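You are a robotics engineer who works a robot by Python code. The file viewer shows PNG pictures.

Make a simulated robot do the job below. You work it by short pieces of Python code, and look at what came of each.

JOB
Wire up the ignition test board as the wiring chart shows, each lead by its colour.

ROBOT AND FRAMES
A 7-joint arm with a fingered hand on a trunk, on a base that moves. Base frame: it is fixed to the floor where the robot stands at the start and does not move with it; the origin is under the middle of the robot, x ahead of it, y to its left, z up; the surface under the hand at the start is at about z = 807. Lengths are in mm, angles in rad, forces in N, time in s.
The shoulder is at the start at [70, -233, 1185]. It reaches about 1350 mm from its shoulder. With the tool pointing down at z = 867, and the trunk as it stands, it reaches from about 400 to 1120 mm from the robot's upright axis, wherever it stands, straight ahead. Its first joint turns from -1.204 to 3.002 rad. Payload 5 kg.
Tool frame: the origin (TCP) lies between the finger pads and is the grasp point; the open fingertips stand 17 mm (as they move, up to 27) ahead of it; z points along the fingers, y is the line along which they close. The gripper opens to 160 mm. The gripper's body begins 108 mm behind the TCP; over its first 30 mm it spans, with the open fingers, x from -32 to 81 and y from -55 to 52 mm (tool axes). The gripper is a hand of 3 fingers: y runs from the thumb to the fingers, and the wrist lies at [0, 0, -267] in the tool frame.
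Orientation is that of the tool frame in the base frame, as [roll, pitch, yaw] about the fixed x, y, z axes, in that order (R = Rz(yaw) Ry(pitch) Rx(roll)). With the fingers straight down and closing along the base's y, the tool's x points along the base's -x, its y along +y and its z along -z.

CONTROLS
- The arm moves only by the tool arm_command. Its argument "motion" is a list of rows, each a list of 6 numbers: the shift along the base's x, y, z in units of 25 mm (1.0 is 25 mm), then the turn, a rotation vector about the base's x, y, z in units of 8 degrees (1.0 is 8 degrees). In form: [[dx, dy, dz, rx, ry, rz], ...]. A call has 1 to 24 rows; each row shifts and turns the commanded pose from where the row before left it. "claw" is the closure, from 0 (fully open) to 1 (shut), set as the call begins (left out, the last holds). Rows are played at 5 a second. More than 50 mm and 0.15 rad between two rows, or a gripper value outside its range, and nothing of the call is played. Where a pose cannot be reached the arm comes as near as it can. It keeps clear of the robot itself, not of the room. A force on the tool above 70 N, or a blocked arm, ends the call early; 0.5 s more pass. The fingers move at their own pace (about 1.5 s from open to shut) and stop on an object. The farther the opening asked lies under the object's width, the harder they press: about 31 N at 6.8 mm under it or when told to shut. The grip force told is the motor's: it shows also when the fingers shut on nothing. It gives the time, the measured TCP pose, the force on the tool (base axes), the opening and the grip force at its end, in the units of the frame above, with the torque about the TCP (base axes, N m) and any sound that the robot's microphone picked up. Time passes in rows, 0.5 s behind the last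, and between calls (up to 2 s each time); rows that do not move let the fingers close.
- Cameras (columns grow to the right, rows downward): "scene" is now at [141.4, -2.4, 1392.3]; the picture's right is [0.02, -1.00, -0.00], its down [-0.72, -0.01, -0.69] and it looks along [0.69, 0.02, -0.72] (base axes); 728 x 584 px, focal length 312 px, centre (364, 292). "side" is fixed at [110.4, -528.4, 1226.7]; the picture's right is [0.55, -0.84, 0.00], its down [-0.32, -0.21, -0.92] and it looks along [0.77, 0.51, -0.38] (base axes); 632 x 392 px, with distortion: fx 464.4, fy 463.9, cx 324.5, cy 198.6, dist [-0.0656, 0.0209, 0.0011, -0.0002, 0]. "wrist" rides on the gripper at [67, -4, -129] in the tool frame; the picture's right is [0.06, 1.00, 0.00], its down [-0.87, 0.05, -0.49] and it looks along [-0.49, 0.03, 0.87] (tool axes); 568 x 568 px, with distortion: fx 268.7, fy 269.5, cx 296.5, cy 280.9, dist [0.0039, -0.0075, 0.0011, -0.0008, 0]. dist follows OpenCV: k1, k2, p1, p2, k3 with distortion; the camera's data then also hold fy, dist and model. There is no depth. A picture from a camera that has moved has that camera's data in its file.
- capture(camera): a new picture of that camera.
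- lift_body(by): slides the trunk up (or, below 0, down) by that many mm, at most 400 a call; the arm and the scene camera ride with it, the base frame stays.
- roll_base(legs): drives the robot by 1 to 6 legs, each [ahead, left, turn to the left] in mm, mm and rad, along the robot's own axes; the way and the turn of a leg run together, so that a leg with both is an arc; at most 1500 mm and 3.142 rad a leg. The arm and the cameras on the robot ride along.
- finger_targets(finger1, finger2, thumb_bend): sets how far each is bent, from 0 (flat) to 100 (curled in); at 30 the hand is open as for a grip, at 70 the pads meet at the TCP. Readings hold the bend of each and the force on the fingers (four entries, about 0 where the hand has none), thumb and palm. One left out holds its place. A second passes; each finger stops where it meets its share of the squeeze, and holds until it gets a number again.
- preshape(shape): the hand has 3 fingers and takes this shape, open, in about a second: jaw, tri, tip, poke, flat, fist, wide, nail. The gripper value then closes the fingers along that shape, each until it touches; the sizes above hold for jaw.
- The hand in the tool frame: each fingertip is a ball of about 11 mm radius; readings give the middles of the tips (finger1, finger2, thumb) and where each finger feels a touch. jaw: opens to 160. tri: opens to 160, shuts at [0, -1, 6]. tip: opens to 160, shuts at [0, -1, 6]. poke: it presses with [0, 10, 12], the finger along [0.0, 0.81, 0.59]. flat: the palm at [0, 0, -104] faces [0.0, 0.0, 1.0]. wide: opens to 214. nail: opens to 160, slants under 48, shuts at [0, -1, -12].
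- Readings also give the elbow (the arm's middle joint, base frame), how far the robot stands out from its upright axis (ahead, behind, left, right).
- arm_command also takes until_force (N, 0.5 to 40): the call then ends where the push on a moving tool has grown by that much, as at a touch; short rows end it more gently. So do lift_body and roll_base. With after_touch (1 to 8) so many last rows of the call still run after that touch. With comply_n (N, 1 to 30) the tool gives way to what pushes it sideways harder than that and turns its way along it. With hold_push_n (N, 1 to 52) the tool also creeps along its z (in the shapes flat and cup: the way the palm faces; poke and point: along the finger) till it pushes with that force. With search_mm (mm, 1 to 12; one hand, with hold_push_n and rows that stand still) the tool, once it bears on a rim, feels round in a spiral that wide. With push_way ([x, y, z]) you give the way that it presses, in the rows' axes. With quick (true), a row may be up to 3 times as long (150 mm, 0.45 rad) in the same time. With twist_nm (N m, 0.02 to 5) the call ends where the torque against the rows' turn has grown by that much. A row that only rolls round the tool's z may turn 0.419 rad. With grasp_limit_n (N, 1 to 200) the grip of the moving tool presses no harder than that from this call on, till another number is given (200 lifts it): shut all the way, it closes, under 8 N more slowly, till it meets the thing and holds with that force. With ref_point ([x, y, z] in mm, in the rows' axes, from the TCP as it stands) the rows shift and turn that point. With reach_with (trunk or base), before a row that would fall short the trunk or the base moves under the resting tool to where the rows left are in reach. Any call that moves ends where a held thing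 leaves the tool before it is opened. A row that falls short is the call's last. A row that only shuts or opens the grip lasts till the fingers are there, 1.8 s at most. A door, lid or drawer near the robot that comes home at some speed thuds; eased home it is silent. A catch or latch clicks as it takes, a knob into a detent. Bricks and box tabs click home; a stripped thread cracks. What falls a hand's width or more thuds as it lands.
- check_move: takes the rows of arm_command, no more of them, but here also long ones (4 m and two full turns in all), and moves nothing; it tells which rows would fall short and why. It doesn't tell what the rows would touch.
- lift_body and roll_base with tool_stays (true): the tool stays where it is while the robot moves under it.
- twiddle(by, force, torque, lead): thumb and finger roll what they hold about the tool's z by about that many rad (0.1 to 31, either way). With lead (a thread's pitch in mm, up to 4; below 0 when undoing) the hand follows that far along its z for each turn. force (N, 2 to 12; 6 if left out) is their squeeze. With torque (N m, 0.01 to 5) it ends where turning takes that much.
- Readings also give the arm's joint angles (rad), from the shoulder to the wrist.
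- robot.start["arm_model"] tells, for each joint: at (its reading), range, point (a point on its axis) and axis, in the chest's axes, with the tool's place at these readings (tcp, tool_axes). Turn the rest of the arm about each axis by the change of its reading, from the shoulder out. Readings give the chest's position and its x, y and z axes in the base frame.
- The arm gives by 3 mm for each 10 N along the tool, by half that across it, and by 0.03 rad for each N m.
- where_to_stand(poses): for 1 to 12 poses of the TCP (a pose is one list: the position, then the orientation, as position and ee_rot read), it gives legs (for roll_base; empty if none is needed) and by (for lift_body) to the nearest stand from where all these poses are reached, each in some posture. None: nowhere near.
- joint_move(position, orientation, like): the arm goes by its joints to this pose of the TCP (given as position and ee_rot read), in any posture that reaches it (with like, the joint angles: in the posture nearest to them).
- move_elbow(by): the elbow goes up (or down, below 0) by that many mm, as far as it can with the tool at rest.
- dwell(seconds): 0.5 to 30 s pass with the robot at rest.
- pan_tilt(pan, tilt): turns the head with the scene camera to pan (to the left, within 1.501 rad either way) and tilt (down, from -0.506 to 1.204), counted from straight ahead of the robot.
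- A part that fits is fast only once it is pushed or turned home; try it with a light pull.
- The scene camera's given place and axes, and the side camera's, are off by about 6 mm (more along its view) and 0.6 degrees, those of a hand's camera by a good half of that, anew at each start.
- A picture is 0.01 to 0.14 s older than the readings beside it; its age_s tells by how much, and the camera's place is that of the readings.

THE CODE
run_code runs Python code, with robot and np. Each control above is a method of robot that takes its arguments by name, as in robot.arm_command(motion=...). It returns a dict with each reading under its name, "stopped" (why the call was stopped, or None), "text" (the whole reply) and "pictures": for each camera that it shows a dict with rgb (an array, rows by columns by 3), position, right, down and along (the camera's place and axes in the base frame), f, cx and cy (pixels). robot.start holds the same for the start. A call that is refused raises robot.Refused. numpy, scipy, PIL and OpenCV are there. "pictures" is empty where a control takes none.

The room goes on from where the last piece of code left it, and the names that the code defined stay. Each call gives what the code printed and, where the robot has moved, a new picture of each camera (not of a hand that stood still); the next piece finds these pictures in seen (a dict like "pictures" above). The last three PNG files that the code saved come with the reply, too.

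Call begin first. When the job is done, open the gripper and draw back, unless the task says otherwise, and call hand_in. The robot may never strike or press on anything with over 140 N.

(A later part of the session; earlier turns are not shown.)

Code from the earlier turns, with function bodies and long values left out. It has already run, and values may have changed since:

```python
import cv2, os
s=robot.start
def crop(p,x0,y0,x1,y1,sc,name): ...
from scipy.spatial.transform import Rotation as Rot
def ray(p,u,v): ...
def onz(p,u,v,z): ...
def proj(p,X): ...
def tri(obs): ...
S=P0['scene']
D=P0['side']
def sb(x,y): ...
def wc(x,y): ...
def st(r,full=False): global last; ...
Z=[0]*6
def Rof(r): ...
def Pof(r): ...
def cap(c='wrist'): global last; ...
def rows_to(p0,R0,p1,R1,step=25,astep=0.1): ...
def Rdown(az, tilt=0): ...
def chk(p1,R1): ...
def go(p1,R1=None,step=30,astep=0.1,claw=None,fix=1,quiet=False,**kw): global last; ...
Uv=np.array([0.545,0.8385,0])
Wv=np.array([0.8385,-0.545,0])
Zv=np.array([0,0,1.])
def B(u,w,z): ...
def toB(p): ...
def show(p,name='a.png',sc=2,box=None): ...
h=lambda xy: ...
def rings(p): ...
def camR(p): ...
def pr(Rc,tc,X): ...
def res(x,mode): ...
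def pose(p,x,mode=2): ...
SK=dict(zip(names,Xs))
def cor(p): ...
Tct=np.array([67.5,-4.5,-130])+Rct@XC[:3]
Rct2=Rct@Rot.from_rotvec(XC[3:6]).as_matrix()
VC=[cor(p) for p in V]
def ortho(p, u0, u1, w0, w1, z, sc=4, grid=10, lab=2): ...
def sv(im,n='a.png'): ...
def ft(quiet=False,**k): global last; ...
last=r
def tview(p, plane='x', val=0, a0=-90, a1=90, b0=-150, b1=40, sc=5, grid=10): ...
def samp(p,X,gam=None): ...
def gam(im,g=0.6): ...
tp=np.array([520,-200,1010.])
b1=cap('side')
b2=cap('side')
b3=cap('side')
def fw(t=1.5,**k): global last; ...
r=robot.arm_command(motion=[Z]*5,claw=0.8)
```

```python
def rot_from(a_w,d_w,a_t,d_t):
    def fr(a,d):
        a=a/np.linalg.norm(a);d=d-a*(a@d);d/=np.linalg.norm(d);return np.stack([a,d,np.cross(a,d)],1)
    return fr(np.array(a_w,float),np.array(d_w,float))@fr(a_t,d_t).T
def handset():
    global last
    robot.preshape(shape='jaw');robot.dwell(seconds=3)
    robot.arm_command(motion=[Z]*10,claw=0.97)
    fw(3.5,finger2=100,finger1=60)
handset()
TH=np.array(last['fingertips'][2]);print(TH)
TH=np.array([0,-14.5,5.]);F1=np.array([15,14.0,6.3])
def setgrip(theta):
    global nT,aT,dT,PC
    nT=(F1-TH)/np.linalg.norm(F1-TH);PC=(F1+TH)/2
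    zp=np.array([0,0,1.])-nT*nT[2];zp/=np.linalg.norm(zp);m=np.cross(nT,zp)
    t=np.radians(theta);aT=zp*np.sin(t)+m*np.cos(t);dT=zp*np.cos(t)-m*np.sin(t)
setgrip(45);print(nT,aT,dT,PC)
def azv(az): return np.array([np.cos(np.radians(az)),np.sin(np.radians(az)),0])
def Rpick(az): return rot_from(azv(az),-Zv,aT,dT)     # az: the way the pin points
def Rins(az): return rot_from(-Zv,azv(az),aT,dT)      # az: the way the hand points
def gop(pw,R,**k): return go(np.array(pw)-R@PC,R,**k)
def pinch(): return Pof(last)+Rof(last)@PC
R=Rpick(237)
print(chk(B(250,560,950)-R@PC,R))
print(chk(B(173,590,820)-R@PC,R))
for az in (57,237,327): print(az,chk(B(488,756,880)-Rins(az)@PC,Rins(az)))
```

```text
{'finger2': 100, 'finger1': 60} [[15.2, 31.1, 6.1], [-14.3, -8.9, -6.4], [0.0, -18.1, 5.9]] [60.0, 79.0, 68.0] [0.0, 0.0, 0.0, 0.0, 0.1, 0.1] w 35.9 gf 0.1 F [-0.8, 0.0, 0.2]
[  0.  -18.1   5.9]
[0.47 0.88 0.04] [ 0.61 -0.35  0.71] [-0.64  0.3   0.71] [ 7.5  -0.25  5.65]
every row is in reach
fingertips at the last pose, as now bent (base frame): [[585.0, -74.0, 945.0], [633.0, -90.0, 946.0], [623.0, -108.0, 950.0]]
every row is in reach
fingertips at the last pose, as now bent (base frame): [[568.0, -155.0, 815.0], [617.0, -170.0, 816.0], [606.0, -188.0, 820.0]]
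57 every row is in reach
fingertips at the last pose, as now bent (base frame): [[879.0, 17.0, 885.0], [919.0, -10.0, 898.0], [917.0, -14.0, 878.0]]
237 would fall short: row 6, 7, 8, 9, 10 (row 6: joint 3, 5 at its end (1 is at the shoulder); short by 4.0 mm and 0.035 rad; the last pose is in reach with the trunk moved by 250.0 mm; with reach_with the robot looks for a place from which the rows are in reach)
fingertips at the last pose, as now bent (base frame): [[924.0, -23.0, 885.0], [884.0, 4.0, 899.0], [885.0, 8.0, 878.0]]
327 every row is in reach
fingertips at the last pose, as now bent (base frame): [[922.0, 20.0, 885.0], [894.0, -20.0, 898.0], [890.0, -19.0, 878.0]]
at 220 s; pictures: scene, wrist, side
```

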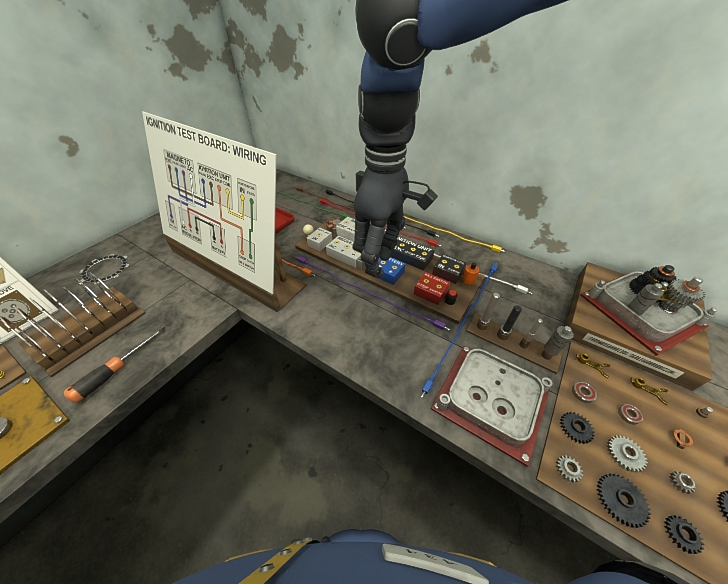

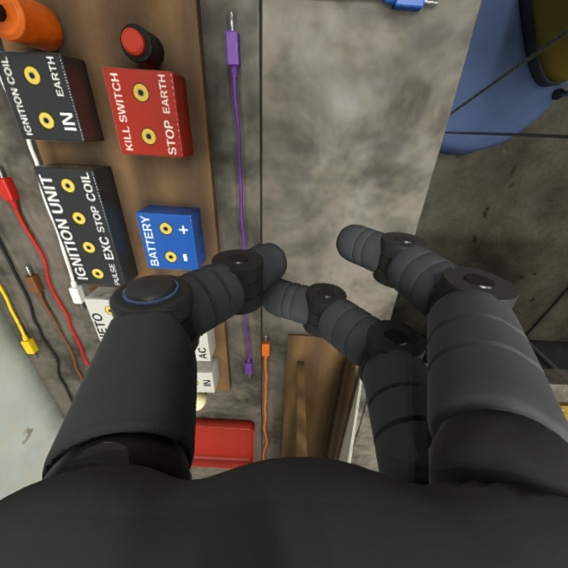

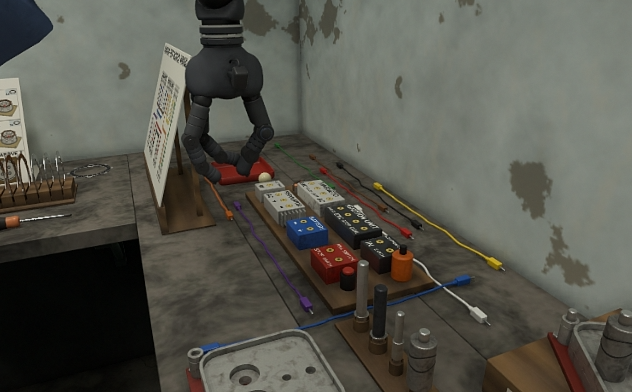

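```python
robot.preshape(shape='jaw');robot.dwell(seconds=3)
fw(4,finger2=100)
fw(3,thumb_bend=68)
fw(2,finger1=50)
fw(2,finger1=60)
fw(2,finger1=66)
fw(2,thumb_bend=62)
fw(2,finger1=60)
```

```text
{'finger2': 100} [[14.1, 91.1, 5.6], [-14.6, -25.1, -52.8], [0.2, -92.0, 4.9]] [30.0, 100.0, 30.0] [0.0, 0.0, 0.0, 0.0, 0.0, 0.0] w 168.7 gf 0.0 F [-0.1, -0.6, 0.3]
{'thumb_bend': 68} [[14.1, 91.1, 5.6], [-14.6, -25.1, -52.8], [-0.3, -5.9, -7.0]] [30.0, 100.0, 69.0] [0.0, 0.0, 0.1, 0.0, 0.0, 0.0] w 83.5 gf 0.0 F [0.3, -0.2, -0.1]
{'finger1': 50} [[14.9, 50.3, 7.3], [-14.6, -25.1, -52.8], [-1.3, -7.4, -3.8]] [50.0, 100.0, 69.0] [0.0, 0.1, 0.0, 0.1, 0.0, 0.0] w 45.8 gf 0.0 F [-0.1, 0.3, 0.2]
{'finger1': 60} [[14.8, 29.1, 7.0], [-14.6, -25.1, -52.8], [-0.2, -7.3, -3.3]] [60.0, 100.0, 69.0] [0.1, 0.1, 0.0, 0.0, 0.1, 0.1] w 26.5 gf 0.0 F [0.4, 0.3, 0.3]
{'finger1': 66} [[15.1, 19.2, 7.3], [-14.6, -25.1, -52.8], [-0.2, -7.3, -3.3]] [66.0, 100.0, 69.0] [0.0, 0.0, 0.0, 0.1, 0.0, 0.1] w 16.6 gf 0.0 F [-0.5, 0.5, -0.5]
{'thumb_bend': 62} [[15.1, 19.2, 7.3], [-14.6, -25.1, -52.8], [0.0, -19.3, -1.8]] [66.0, 100.0, 63.0] [0.0, 0.0, 0.0, 0.0, 0.0, 0.1] w 26.3 gf 0.1 F [-0.3, 0.4, 0.9]
{'finger1': 60} [[15.0, 29.6, 7.6], [-14.6, -25.1, -52.8], [0.0, -19.3, -1.8]] [60.0, 100.0, 63.0] [0.0, 0.1, 0.0, 0.0, 0.0, 0.1] w 37.3 gf 0.1 F [-0.6, 0.7, 0.7]
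at 248 s; pictures: scene, wrist, side
```

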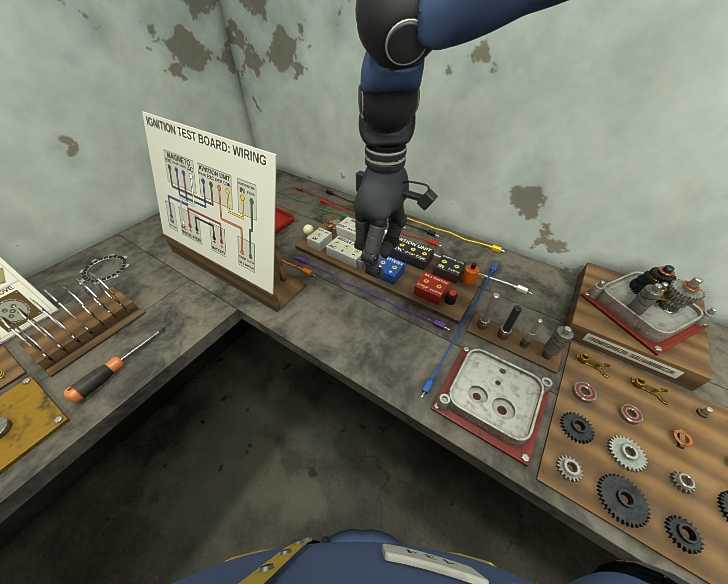

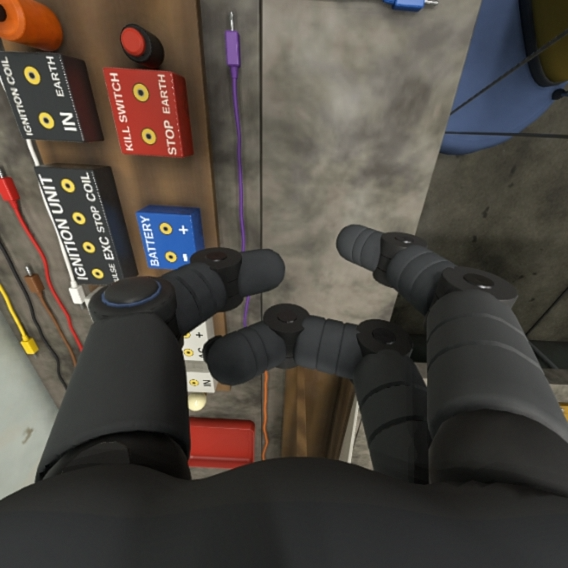

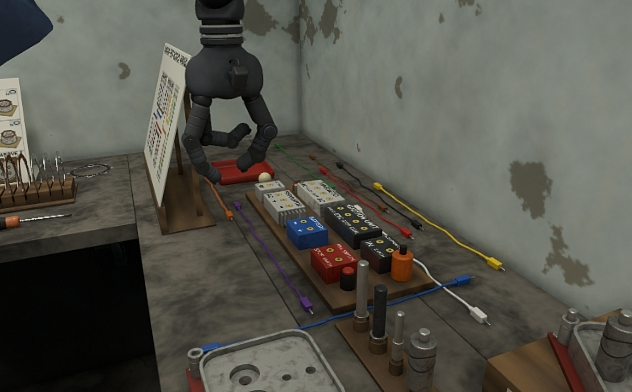

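```python
fw(2,thumb_bend=54);fw(2,finger1=72)
TH=np.array([0,-21.5,-2.8]);F1=np.array([15,5.8,3.6]);setgrip(45);print(nT,aT,dT,PC)
R=Rpick(237)
gop(B(250,560,980),R)
gop(B(200,585,880),R)
def camT(p):
    q=dict(p);Rc=p['R']@Rct2;q['position']=p['tcp']+p['R']@Tct;q['right'],q['down'],q['along']=Rc.T;return q
def drawtips(p,im,sc,box,tips):
    q=camT(p)
    for t in tips:
        X=p['tcp']+p['R']@np.array(t);v=X-q['position'];L=np.linalg.norm(v);v/=L
        e1=np.cross(v,q['right']);e1/=np.linalg.norm(e1);e2=np.cross(v,e1)
        an=np.linspace(0,2*np.pi,24,endpoint=False)
        for u_,v_ in proj(q,X+11*(np.outer(np.cos(an),e1)+np.outer(np.sin(an),e2))):
            cv2.circle(im,(int((u_+.5-box[0])*sc),int((v_+.5-box[1])*sc)),1,(0,255,255),-1)
def zoom(p,box,sc): return cv2.resize(p['rgb'][box[1]:box[3],box[0]:box[2]],None,fx=sc,fy=sc,interpolation=cv2.INTER_CUBIC)
p=cap();box=(190,170,410,400);im=gam(zoom(p,box,5),0.7);drawtips(p,im,5,box,last['fingertips']);sv(im,'a.png')
sv(ortho(cor(p),120,240,550,630,817,sc=7),'b.png')
```

```text
{'thumb_bend': 54} [[15.0, 29.6, 7.6], [-14.6, -25.1, -52.8], [0.2, -32.8, -1.2]] [60.0, 100.0, 44.0] [0.0, 0.0, 0.1, 0.0, 0.0, 0.0] w 51.2 gf 0.0 F [-0.2, 0.2, -0.2]
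{'finger1': 72} [[15.6, 5.4, 3.8], [-14.6, -25.1, -52.8], [-0.2, -33.2, -0.8]] [72.0, 100.0, 45.0] [0.0, 0.0, 0.1, 0.0, 0.1, 0.1] w 27.6 gf 0.1 F [0.7, 0.3, 0.5]
[0.47 0.86 0.2 ] [ 0.55 -0.47  0.69] [-0.69  0.22  0.69] [ 7.5  -7.85  0.4 ]
t 256.7 pos [606.7, -85.4, 973.3] rot [-2.84, -0.76, -2.856] F [0.2, 0.3, -0.9] T [0.01, -0.01, 0.01] w 27.6 gf 0.1 stop None
   q [2.265, -0.15, -2.543, 1.702, -1.358, 1.168, 0.672] elbow [516.6, -127.2, 1513.3]
t 258.5 pos [601.7, -142.4, 874.2] rot [-2.837, -0.755, -2.848] F [-0.1, 0.0, 0.0] T [0.0, 0.02, 0.0] w 27.6 gf 0.0 stop None
   q [2.128, -0.044, -2.552, 1.759, -1.265, 0.974, 0.808] elbow [562.2, -187.6, 1456.5]
at 259 s; pictures: scene, wrist, side, a.png, b.png
```

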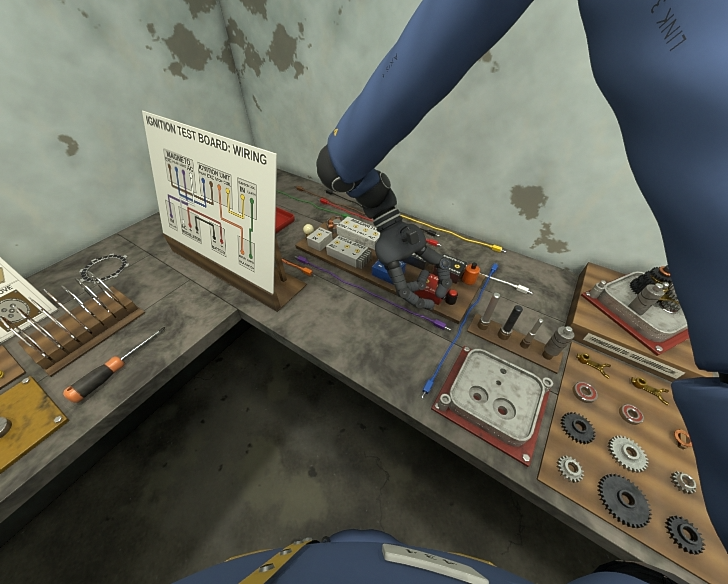

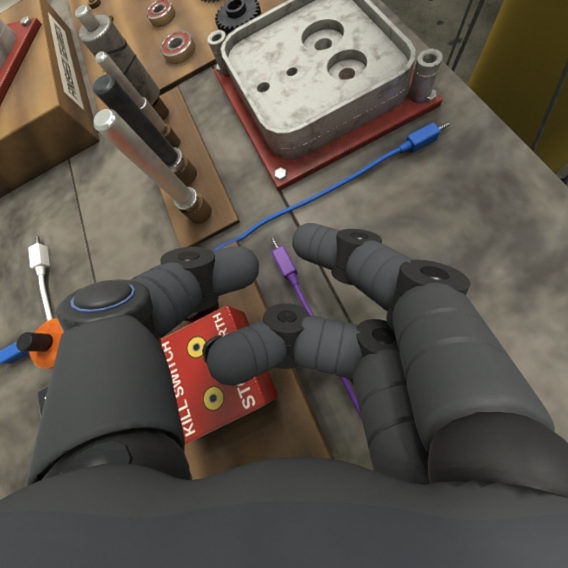

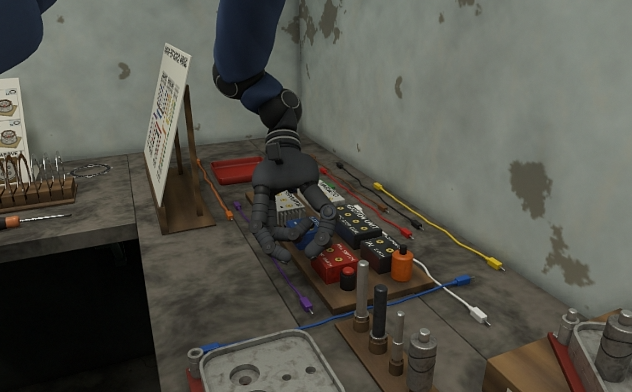

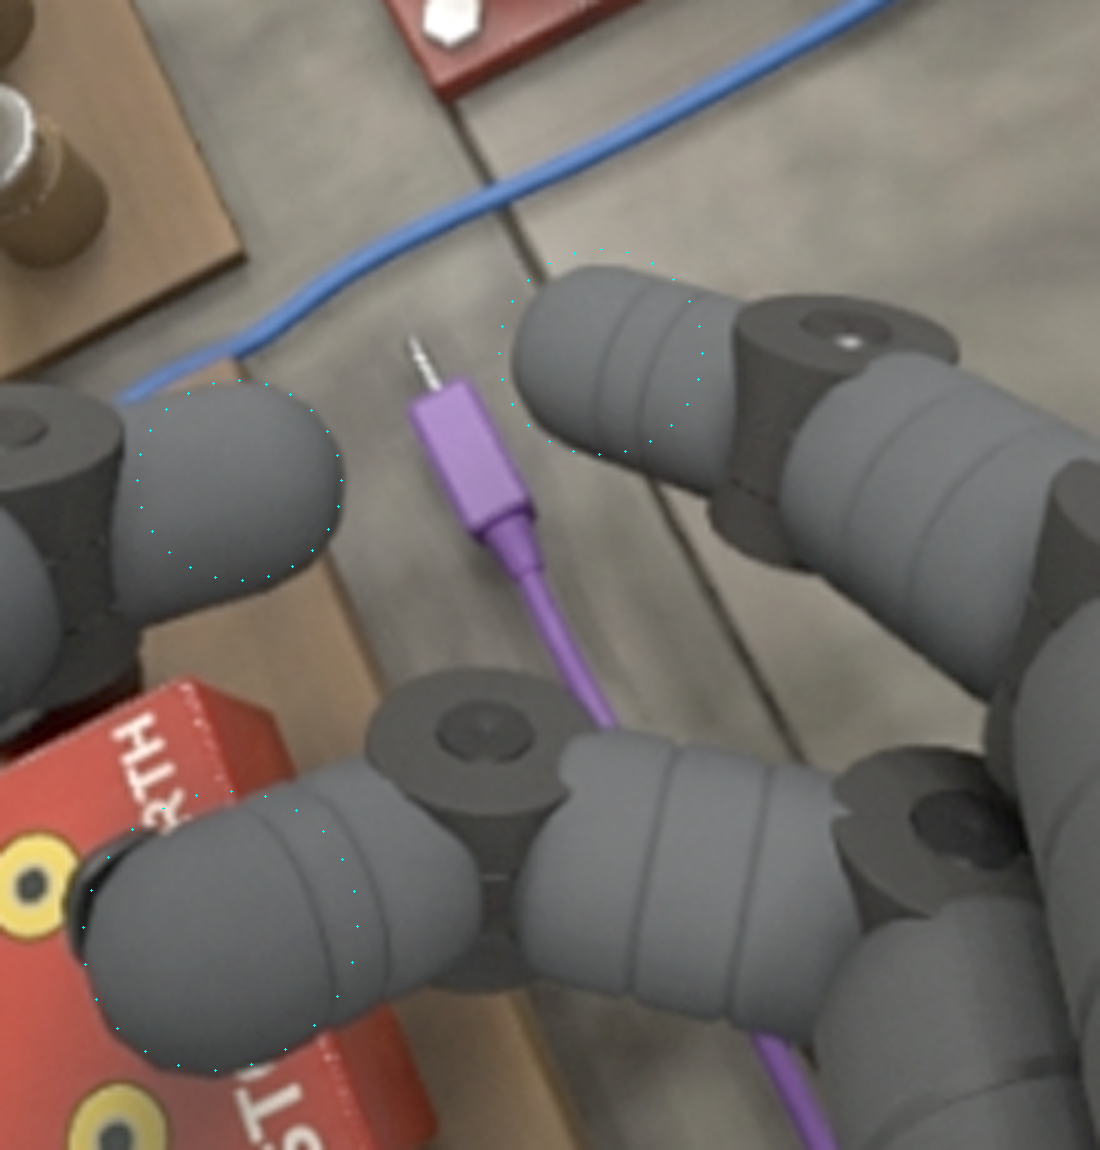

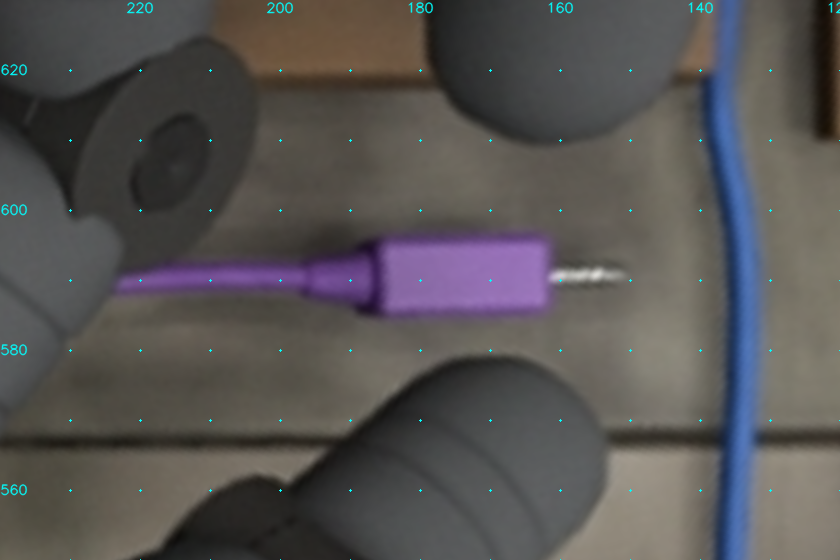

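```python
pv=cor(p)
def tB(obs):
    X,e=tri(obs);return toB(X),e
print('button',tB([(VC[0],*h((366,326))),(VC[2],*h((545,626))),(VC[10],394,270)]))
print('coil top',tB([(VC[0],*h((346,547))),(VC[2],*h((506,829))),(VC[10],437,183)]))
print('lamp',tB([(VC[1],*h((988,371))),(VC[6],*h((629,881))),(VC[7],*h((681,750)))]))
print('rotor',tB([(VC[1],*h((837,541))),(VC[6],*h((481,813))),(VC[7],*h((517,673)))]))
print('shaft1',tB([(pv,104,119),(S,496.3,295.3),(D,362,262)]))
print('shaft2',tB([(pv,102,84),(S,517.5,308.5),(D,380,287)]))
print('board corner',tB([(VC[0],*h((281,201))),(VC[2],*h((473,514))),(VC[10],422,299)]))
print('board corner2',tB([(VC[1],*h((1011,256))),(VC[7],*h((742,737)))]))
print('gear post',tB([(pv,428,57),(S,466,348.5),(D,194,353)]))
print('gear post',tB([(pv,428,57),(S,444.5,399),(D,194,353)]))
print('chart TR',tB([(S,275.5,154),(D,191,55)]),'TL',tB([(S,142,111),(D,165,43)]),'BR',tB([(S,273,294),(D,160,205)]))
print('tray',tB([(VC[7],*h((572,845))),(D,272,170)]))
sv(np.vstack([ortho(VC[0],120,500,610,810,847.3,sc=3),ortho(VC[1],300,680,610,810,847.3,sc=3)]),'a.png')
sv(ortho(S,-150,1150,330,1000,809,sc=1.1,grid=50,lab=1),'b.png')
```

```text
button (array([177.95, 665.54, 844.6 ]), [0.8, 0.5, 0.4])
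coil top (array([166.78, 756.81, 874.03]), [1.0, 0.4, 0.9])
lamp (array([627.94, 662.85, 849.65]), [0.0, 0.3, 0.4])
rotor (array([593.95, 755.38, 836.06]), [0.4, 0.4, 0.6])
shaft1 (array([ 94.32, 642.63, 914.8 ]), [3.2, 4.4, 3.9])
shaft2 (array([ 46.63, 643.27, 903.95]), [3.4, 4.5, 4.0])
board corner (array([133.27, 621.11, 817.63]), [3.4, 5.0, 8.1])
board corner2 (array([640.85, 618.46, 817.25]), [0.3, 0.3])
gear post (array([ 97.52, 447.9 , 874.  ]), [17.5, 53.4, 46.7])
gear post (array([ 91.6 , 415.  , 840.83]), [5.3, 6.0, 2.6])
chart TR (array([ 545.04,  514.5 , 1148.8 ]), [0.9, 0.9]) TL (array([1002.35,  514.26, 1146.61]), [2.6, 2.6]) BR (array([541.62, 419.94, 856.08]), [2.0, 2.0])
tray (array([715.16, 717.24, 836.22]), [2.3, 2.3])
at 259 s; pictures: a.png, b.png
```

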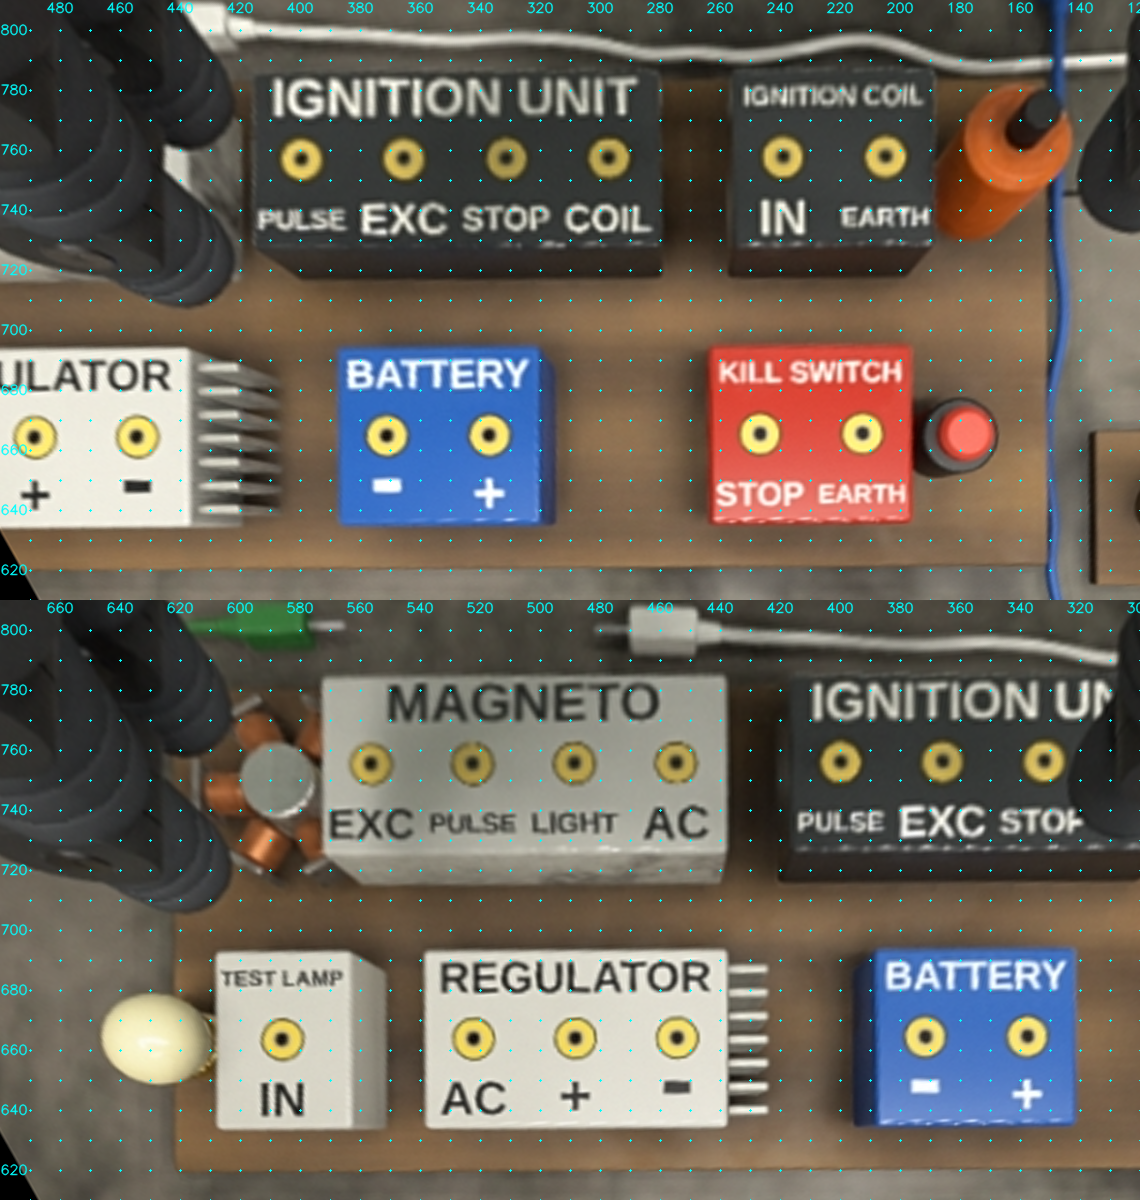

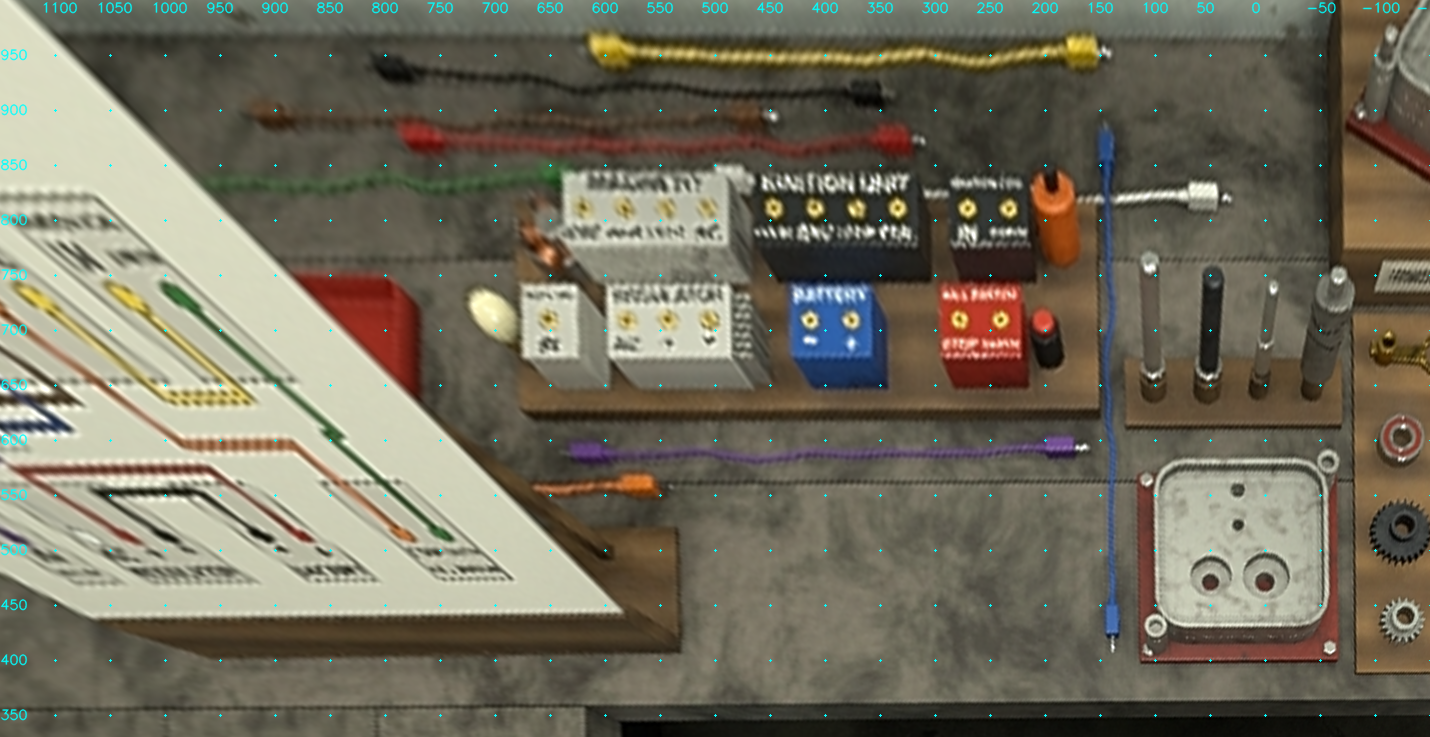

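```python
ZT=806.0
BOX={'base':(137,641,618,803,700,817),'kill':(196,264,636,695,700,847),'batt':(320,388,635,695,700,847),'reg':(424,539,634,694,700,847.5),'lampb':(563,608,633,693,700,848),
'coilb':(188,256,728,787,700,847),'unit':(280,416,727,787,700,847.5),'mag':(437,573,726,786,700,848),'rotor':(573,630,720,790,700,837),
'shbase':(-80,119,614,672,700,818),'gearcase':(-75,108,398,572,700,846),'stand':(510,1010,398,526,700,818),'standf':(510,1010,398,440,700,860),'strut':(556,585,470,515,700,1100),
'wall':(-900,1500,953,1100,0,2500),'sample':(-500,-65,700,953,700,1000),'tray':(712,900,590,735,700,835),'gears':(-600,-78,380,700,700,850)}
CYL={'button':(178,665.5,13,845.5),'coil':(167,757,17,864),'coiltip':(167,757,6,875),'lamp':(628,663,15,865),'sh1':(94,643,9,916),'sh2':(46,643,10,906),'sh3':(-2,643,8,900),'sh4':(-50,643,16,905)}
PLUGGED={}
MB=np.stack([Uv,Wv,Zv])
def sdist(Pb,table=True):
    out={}
    for n,b in BOX.items():
        lo=np.array(b[0::2]);hi=np.array(b[1::2]);q=np.maximum(lo-Pb,Pb-hi)
        out[n]=np.linalg.norm(np.maximum(q,0),axis=1)+np.minimum(q.max(1),0)
    cy=dict(CYL)
    for n in PLUGGED: sb_=toB(SK[n]);cy['plug_'+n]=(sb_[0],sb_[1],7.5,sb_[2]+36)
    for n,(u,w,r,t) in cy.items():
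        q=np.stack([np.hypot(Pb[:,0]-u,Pb[:,1]-w)-r,Pb[:,2]-t],1)
        out[n]=np.linalg.norm(np.maximum(q,0),axis=1)+np.minimum(q.max(1),0)
    e=np.array([99,309.]);L=np.linalg.norm(e);e/=L
    t=(Pb[:,1]-415)*e[0]+(Pb[:,2]-840)*e[1];nn=(Pb[:,1]-415)*e[1]-(Pb[:,2]-840)*e[0]
    q=np.stack([np.maximum(528-Pb[:,0],Pb[:,0]-1010),np.maximum(-t,t-L-5),np.abs(nn)-8],1)
    out['chart']=np.linalg.norm(np.maximum(q,0),axis=1)+np.minimum(q.max(1),0)
    if table: out['table']=np.where(Pb[:,1]>300,Pb[:,2]-ZT,999)
    return out
def chain(name,pts):
    o=[]
    for k,(a,b) in enumerate(zip(pts[:-1],pts[1:])):
        a=np.array(a,float);b=np.array(b,float);n=int(np.linalg.norm(b[:3]-a[:3])/6)+1
        for t in np.linspace(0,1,n+1): o.append((name+str(k),a+(b-a)*t))
    return o
def lerp(tab,y):
    ks=sorted(tab);A=np.array([tab[k] for k in ks],float)
    return np.array([[np.interp(y,ks,A[:,i,j]) for j in range(2)] for i in range(3)])
THT={-42:[(-42,0),(-63,-14),(-73,-57)],-22:[(-22,-3),(-44,-15),(-64,-53)],-10:[(-10,-3),(-32,-15),(-56,-51)]}
FT={-25:[(-25,-53),(-5,-40),(34,-49)],5.5:[(5.5,3.6),(27,-8),(47,-46)],17:[(17,7),(35,-9),(51,-48)],31:[(31,7.5),(48,-11),(60,-51)],50:[(50,6),(64,-15),(68,-55)]}
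NT={-20:[(-20,5),(-37,-13),(-55,-50)],-28:[(-28,5),(-44,-14),(-60,-52)],-52:[(-52,5),(-65,-16),(-70,-56)]}
def handmodel(yt=-33,y1=5.5,y2=-25,normal=False):
    o=[]
    t=lerp(NT if normal else THT,yt);o+=chain('th',[(0,*t[0],11),(0,*t[1],13),(0,*t[2],16),(0,-38,-108,14)])
    for nm,x,y in(('f1_',15,y1),('f2_',-15,y2)):
        t=lerp(FT,y);o+=chain(nm,[(x,*t[0],10.5),(x,*t[1],12.5),(x,*t[2],13),(x,35,-110,13)])
    o+=chain('palm',[(0,-24,-140,35),(0,24,-140,35)])+chain('back',[(-38,0,-135,17),(-38,0,-150,17)])+chain('cam',[(73,-5,-143,20),(30,-5,-143,8)])+chain('wrist',[(0,0,-170,35),(0,0,-230,36),(0,0,-267,55)])
    return [a for a,b in o],np.array([b for a,b in o])
def clear(tcp,R,hm=None,n=4,table=True,extra=None):
    nm,A=hm or handmodel()
    Pw=tcp+A[:,:3]@R.T;rad=A[:,3]
    if extra is not None: Pw=np.vstack([Pw,extra[:,:3]]);rad=np.r_[rad,extra[:,3]];nm=nm+['arm']*len(extra)
    sd=sdist(Pw@MB.T,table)
    o=[(round(float((d-rad).min()),1),k,nm[(d-rad).argmin()]) for k,d in sd.items()]
    return sorted(o)[:n]
AM=s['arm_model']
def fk(q,chest=None):
    cp,ca=chest or (np.array(last['chest position']),np.array(last['chest axes']).T)
    Rm=np.eye(3);t=np.zeros(3);pts=[];axs=[]
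    for i in range(7):
        pnt=Rm@AM['point'][i]+t;ax=Rm@AM['axis'][i];pts.append(pnt);axs.append(ax)
        Q=Rot.from_rotvec(ax/np.linalg.norm(ax)*(q[i]-AM['at'][i])).as_matrix();Rm=Q@Rm;t=Q@(t-pnt)+pnt
    return cp+ca@(Rm@AM['tcp']+t),ca@Rm@np.array(AM['tool_axes']).T,cp+np.array(pts)@ca.T,np.array(axs)@ca.T
a_,b_,c_,d_=fk(last['joint angles']);print(a_,Pof(last),np.degrees(Rot.from_matrix(b_@Rof(last).T).as_rotvec()));print(c_,last['elbow'])
R=Rpick(237)
for w,z in((609.5,822),(609.5,830),(600,820),(590,817)):
    tcp=B(173,w,z)-R@[0,-33,-1];print(w,z,clear(tcp,R))
```

```text
[ 597.77 -139.35  878.34] [ 601.7 -142.4  874.2] [-0.09 -0.22 -0.06]
[[  71.09 -143.81 1184.86]
 [  71.08 -231.81 1184.92]
 [ 213.85 -224.23 1273.95]
 [ 562.95 -185.77 1454.48]
 [ 704.58   47.26 1127.44]
 [ 740.95  -12.23 1064.01]
 [ 711.45  -38.46 1025.71]] [562.2, -187.6, 1456.5]
609.5 822 [(-2.4, 'base', 'th0'), (-1.6, 'kill', 'th1'), (-1.0, 'button', 'th1'), (4.3, 'table', 'f1_0')]
609.5 830 [(3.3, 'button', 'th1'), (3.5, 'kill', 'th1'), (4.7, 'base', 'th0'), (12.3, 'table', 'f1_0')]
600 820 [(-2.6, 'kill', 'th1'), (0.4, 'base', 'th0'), (2.3, 'table', 'f1_0'), (6.1, 'button', 'th1')]
590 817 [(-1.5, 'kill', 'th1'), (-0.7, 'table', 'f1_0'), (2.5, 'base', 'th0'), (13.0, 'button', 'th1')]
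at 259 s; pictures: none, as the robot has not moved
```

```python
gop(B(230,570,930),Rpick(237),quiet=True)
go(B(230,570,930),Rdown(147),quiet=True)
def shape(sh,t=3):
    global last
    robot.preshape(shape=sh);last=robot.dwell(seconds=t);print(sh,last['fingertips'])
go(B(260,570,950),quiet=True)
shape('jaw');shape('poke')
TP=np.array(last['fingertips'][2])
R=Rdown(147)
go(B(200,560,850),R)
def down(dz,F=3,step=2,**k):
    global last
    n=int(np.ceil(dz/step));rows=[[0,0,-dz/n/25,0,0,0]]*n
    for i in range(0,n,24):
        last=robot.arm_command(motion=rows[i:i+24],until_force=F,**k)
        if last['stopped']:break
    st(last);return last
go(B(200,550,830),R)
r=down(20,3,1.5);print(r['text'])
r=robot.dwell(seconds=1);st(r);print(r['fingertips'],r['finger forces'])
```

```text
jaw [[15.1, 91.5, 6.0], [-14.5, 90.0, 5.5], [0.3, -92.5, 5.2]]
poke [[14.3, 23.6, -22.1], [-15.4, 24.2, -21.4], [0.0, 30.6, -20.6]]
t 274.7 pos [576.7, -135.9, 849.4] rot [3.139, 0.0, 2.567] F [0.5, -0.3, 0.1] T [0.0, -0.03, 0.01] w 0.0 gf 0.1 stop None
   q [2.115, 0.552, -2.203, 2.272, -1.038, 0.15, 2.189] elbow [504.5, -502.3, 1423.7]
t 275.9 pos [569.8, -131.4, 830.5] rot [-3.135, 0.003, 2.556] F [0.7, -0.7, -0.3] T [0.01, -0.01, -0.02] w 0.0 gf 0.1 stop None
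   q [2.079, 0.532, -2.204, 2.278, -1.035, 0.112, 2.218] elbow [514.9, -493.9, 1408.6]
t 279.1 pos [568.1, -132.6, 813.1] rot [-3.135, 0.003, 2.556] F [0.6, 0.2, -0.6] T [0.0, -0.01, -0.03] w 0.0 gf 0.0 stop None
time: 279.1
position: [568.1, -132.6, 813.1]
ee_rot: [-3.135, 0.003, 2.556]
force: [0.6, 0.2, -0.6]
wrist_torque: [0.0, -0.01, -0.03]
width: 0.0
grasp_force: 0.0
shape: poke
bend: [71.0, 71.0, 100.0]
finger forces: [0.0, 0.0, 0.0, 0.1, 0.0, 0.1]
fingertips: [[14.9, 24.0, -23.0], [-14.6, 25.4, -23.0], [0.0, 30.6, -20.6]]
joint angles: [2.047, 0.527, -2.213, 2.272, -1.03, 0.077, 2.217]
elbow: [525.9, -489.0, 1395.6]
joints allow a turn about the tool's z of: [0.698, -5.236]
trunk travel left (down, up): [-575.0, 365.0]
robot x, y, heading: [-2.5, -1.3, 0.005]
stands out: [643.0, 280.0, 280.0, 590.0]
chest position: [5.8, -3.8, 1184.9]
chest axes: [[1.0, 0.0, -0.0042], [0.0, 1.0, 0.0033], [0.0042, -0.0033, 1.0]]
head pan, tilt: [0.021, 0.803]
t 280.1 pos [568.1, -132.6, 813.2] rot [-3.137, 0.001, 2.557] F [-0.1, 0.1, -0.2] T [-0.03, -0.04, 0.0] w 0.0 gf 0.1 stop None
[[14.9, 24.0, -23.0], [-14.6, 25.4, -23.0], [0.0, 30.6, -20.6]] [0.0, 0.0, 0.0, 0.0, 0.0, 0.1]
at 280 s; pictures: scene, wrist, side
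```

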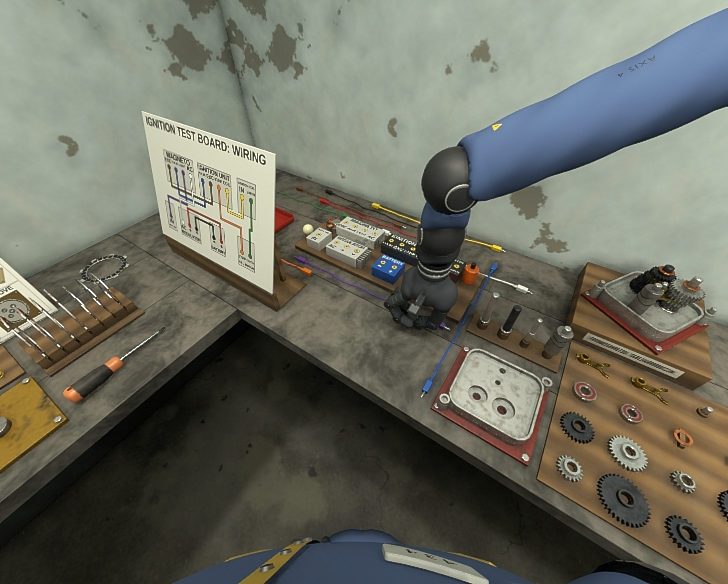

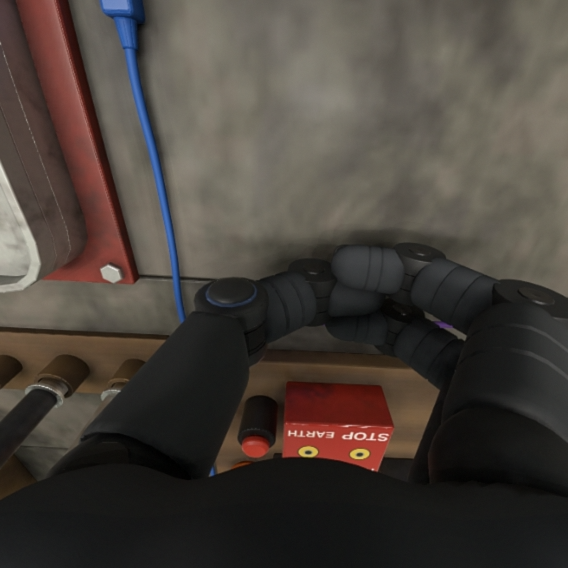

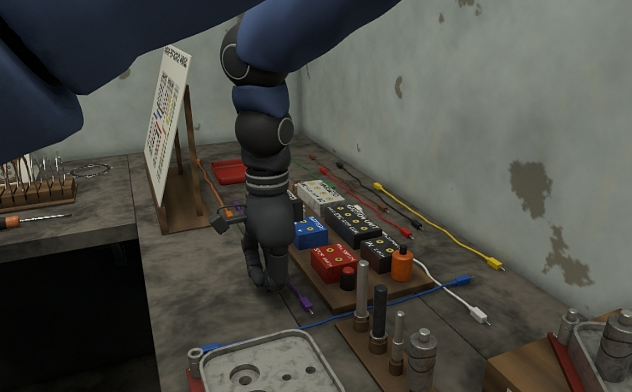

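```python
go(B(260,560,940),Rdown(147),quiet=True)
shape('wide');shape('jaw')
go(B(280,560,940),Rdown(237),quiet=True)
go(B(280,560,940),Rdown(327),quiet=True)
fw(4,finger2=100);fw(3,finger1=66,thumb_bend=45)
TPp=np.array([15,18.3,6.6])
R=Rdown(327)@Rot.from_euler('x',10,degrees=True).as_matrix()
print(R@(np.array(last['fingertips'][2])-TPp))
hm=handmodel(-52,18.3)
for w in (607,560): print(clear(B(172,w,817)-R@TPp,R,hm))
```

```text
wide [[14.7, 119.0, -11.9], [-15.6, 119.3, -10.1], [-0.3, -118.6, -15.0]]
jaw [[15.6, 90.0, 5.8], [-15.4, 90.0, 6.4], [0.7, -91.3, 5.7]]
{'finger2': 100} [[15.6, 90.0, 5.8], [-15.2, -25.2, -52.1], [-0.5, -91.6, 5.2]] [30.0, 100.0, 30.0] [0.0, 0.0, 0.0, 0.0, 0.0, 0.0] w 168.2 gf 0.0 F [0.2, -0.1, -0.5]
{'finger1': 66, 'thumb_bend': 45} [[15.5, 16.9, 5.6], [-15.2, -25.2, -52.1], [-0.6, -53.1, 0.6]] [66.0, 100.0, 40.0] [0.1, 0.1, 0.1, 0.0, 0.0, 0.0] w 58.2 gf 0.0 F [0.3, -0.3, -1.0]
[24.65 66.59 18.31]
[(0.1, 'table', 'f1_0'), (0.2, 'base', 'f1_0'), (22.0, 'shbase', 'f1_1'), (27.0, 'kill', 'f1_0')]
[(0.1, 'table', 'f1_0'), (15.4, 'gearcase', 'f1_1'), (46.7, 'base', 'f1_0'), (51.1, 'shbase', 'f1_1')]
at 308 s; pictures: scene, wrist, side
```

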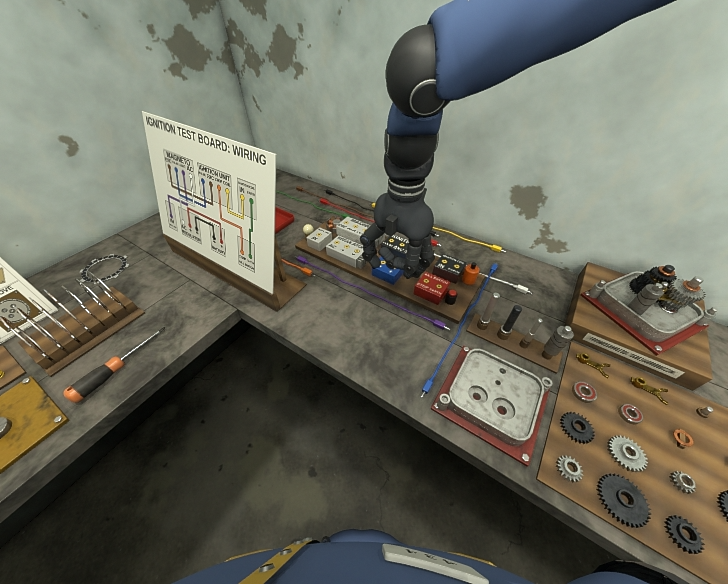

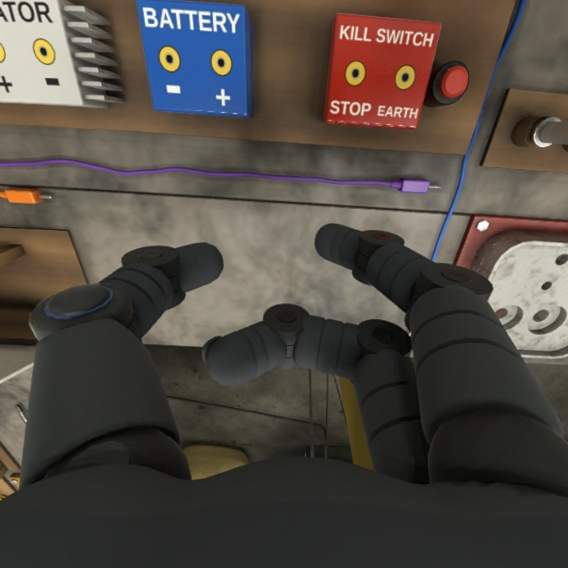

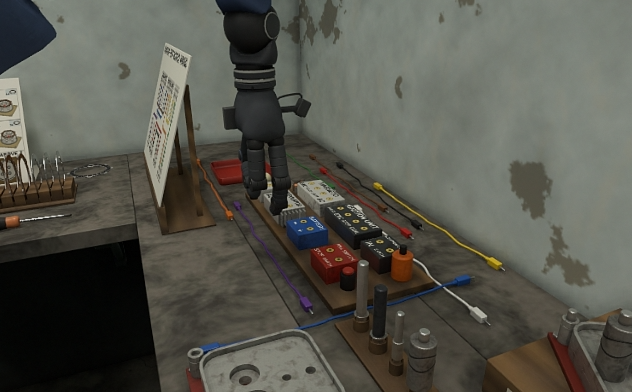

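```python
def tipB(t): return toB(Pof(last)+Rof(last)@np.array(t))
def got(pb,t,R=None,**k):
    R=Rof(last) if R is None else R
    return go(B(*pb)-R@np.array(t),R,**k)
got((220,540,860),TPp,R,quiet=True);got((220,540,826),TPp,R,quiet=True)
r=down(18,3,1);print(tipB(TPp),r['finger forces'],r['fingertips'])
last=robot.dwell(seconds=1);st(last);print(tipB(TPp),last['finger forces'],last['fingertips'])
got((220,540,850),TPp,R,quiet=True)
got((172,606,845),TPp,R,quiet=True);got((172,606,832),TPp,R);print(tipB(TPp))
p=cap();sv(ortho(cor(p),120,240,550,640,817,sc=7),'b.png')
```

```text
t 315.1 pos [573.0, -87.9, 821.4] rot [-2.966, -0.008, -0.572] F [-0.1, 2.0, 6.6] T [-0.11, -0.02, 0.01] w 55.6 gf 2.9 stop stopped in row 18: the force on the tool changed by as much as was asked; the commanded pose now lies on the row's line, as far along as the tool got
[221.78 543.52 811.82] [5.8, 0.1, 0.1, 0.1, 0.0, 0.0] [[14.4, 18.0, 7.6], [-15.2, -25.2, -52.1], [0.4, -50.5, 0.2]]
t 316.1 pos [571.4, -90.3, 820.6] rot [-2.967, -0.006, -0.574] F [-0.2, -0.8, 2.9] T [-0.04, 0.0, -0.04] w 51.6 gf 1.6 stop None
[218.86 543.43 811.01] [3.3, 0.0, 0.1, 0.1, 0.0, 0.1] [[14.9, 13.1, 7.0], [-15.2, -25.2, -52.1], [0.0, -50.6, -0.2]]
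t 320.0 pos [598.5, -163.9, 841.6] rot [-2.973, -0.003, -0.574] F [-0.4, -0.5, 1.0] T [0.04, -0.04, 0.01] w 56.2 gf 0.0 stop None
   q [2.056, 0.742, -2.168, 2.297, -1.007, 0.016, -1.091] elbow [465.5, -588.0, 1372.3]
[171.85 606.24 832.07]
at 320 s; pictures: scene, wrist, side, b.png
```

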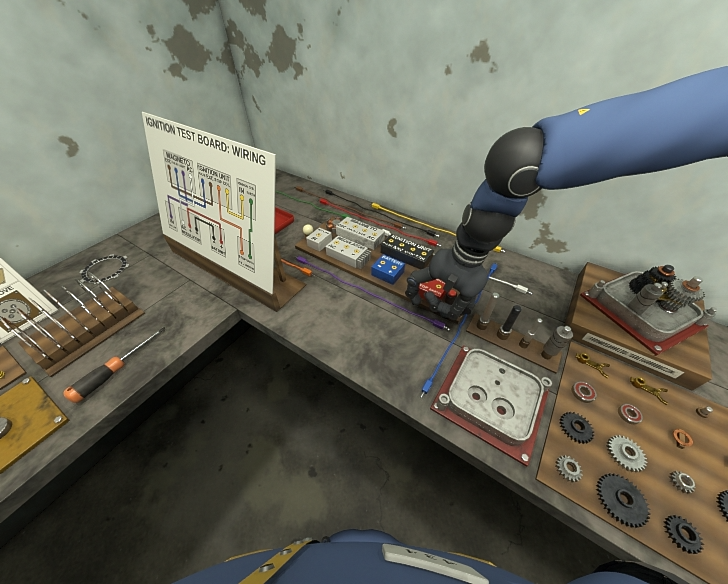

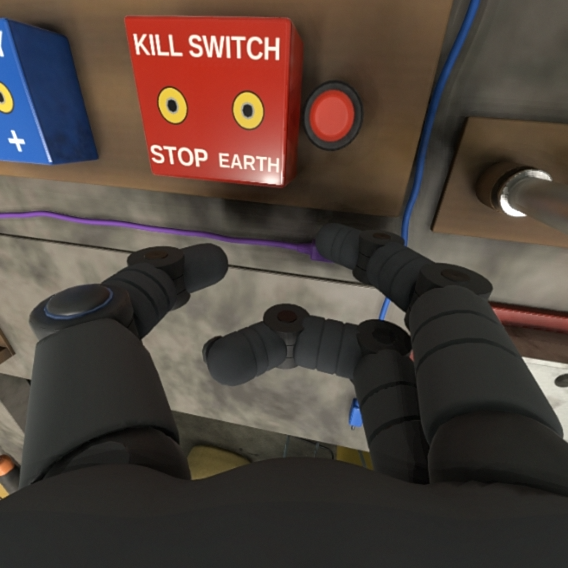

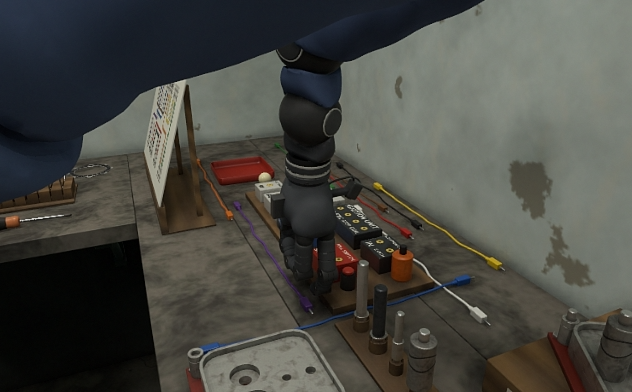

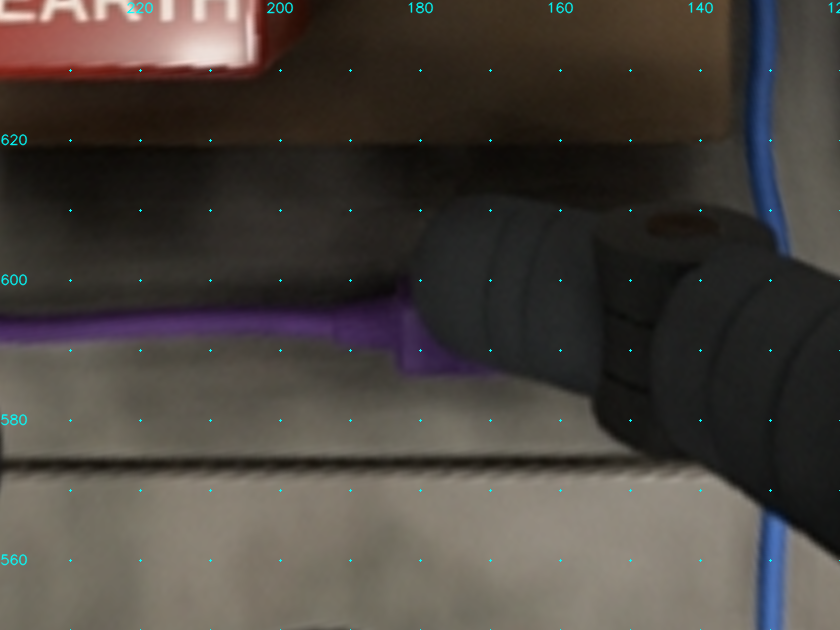

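```python
def go(p1,R1=None,step=30,astep=0.1,claw=None,fix=1,quiet=False,tol=1.2,**kw):
    global last
    p1=np.array(p1,float)
    if R1 is None: R1=Rof(last)
    rows=rows_to(Pof(last),Rof(last),p1,R1,step,astep)+[Z]*3
    k=dict(kw)
    if claw is not None:k['claw']=claw
    for i in range(0,len(rows),24):
        r=robot.arm_command(motion=rows[i:i+24],**k); last=r
        if r['stopped']: st(r); return r
    for i in range(fix):
        e=p1-Pof(last);a=np.linalg.norm(Rot.from_matrix(R1@Rof(last).T).as_rotvec())
        if np.linalg.norm(e)>15 or a>0.08:
            print('OFF',e,a);print(r['text']);raise RuntimeError('off')
        if np.linalg.norm(e)>tol or a>0.01:
            r=robot.arm_command(motion=rows_to(Pof(last),Rof(last),p1,R1,step,astep)+[Z]*3,**kw); last=r
    if not quiet: st(r); print('   q',r['joint angles'])
    return r
def rel(db,step=5,z=2,**k):
    global last
    d=B(*db);n=int(max(1,np.ceil(np.linalg.norm(d)/step)));rows=[[float(x) for x in d/n/25]+[0,0,0]]*n+[Z]*z
    for i in range(0,len(rows),24):
        last=robot.arm_command(motion=rows[i:i+24],**k)
        if last['stopped']:break
    return last
got((172,607,830),TPp,R,quiet=True)
r=down(15,2.5,1);print(tipB(TPp),r['finger forces'],r['fingertips'])
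st(rel((0,-45,0),step=3,until_force=6));print(tipB(TPp),last['finger forces'])
rel((0,5,0));rel((0,0,60),step=15)
p=cap();sv(ortho(cor(p),120,300,520,640,815,sc=5),'b.png')
```

```text
t 325.2 pos [598.7, -164.6, 824.4] rot [-2.967, 0.001, -0.58] F [0.5, -0.6, -0.1] T [0.01, 0.01, -0.03] w 56.2 gf 0.0 stop None
[171.34 606.65 814.71] [0.0, 0.0, 0.1, 0.0, 0.0, 0.0] [[14.5, 19.2, 6.1], [-15.2, -25.2, -52.1], [0.0, -50.6, -0.2]]
t 329.0 pos [562.5, -142.3, 825.0] rot [-2.967, 0.001, -0.58] F [-0.3, 0.1, -0.3] T [-0.02, 0.01, 0.06] w 56.2 gf 0.1 stop None
[170.31 564.14 815.31] [0.1, 0.0, 0.1, 0.0, 0.1, 0.1]
at 331 s; pictures: scene, wrist, side, b.png
```

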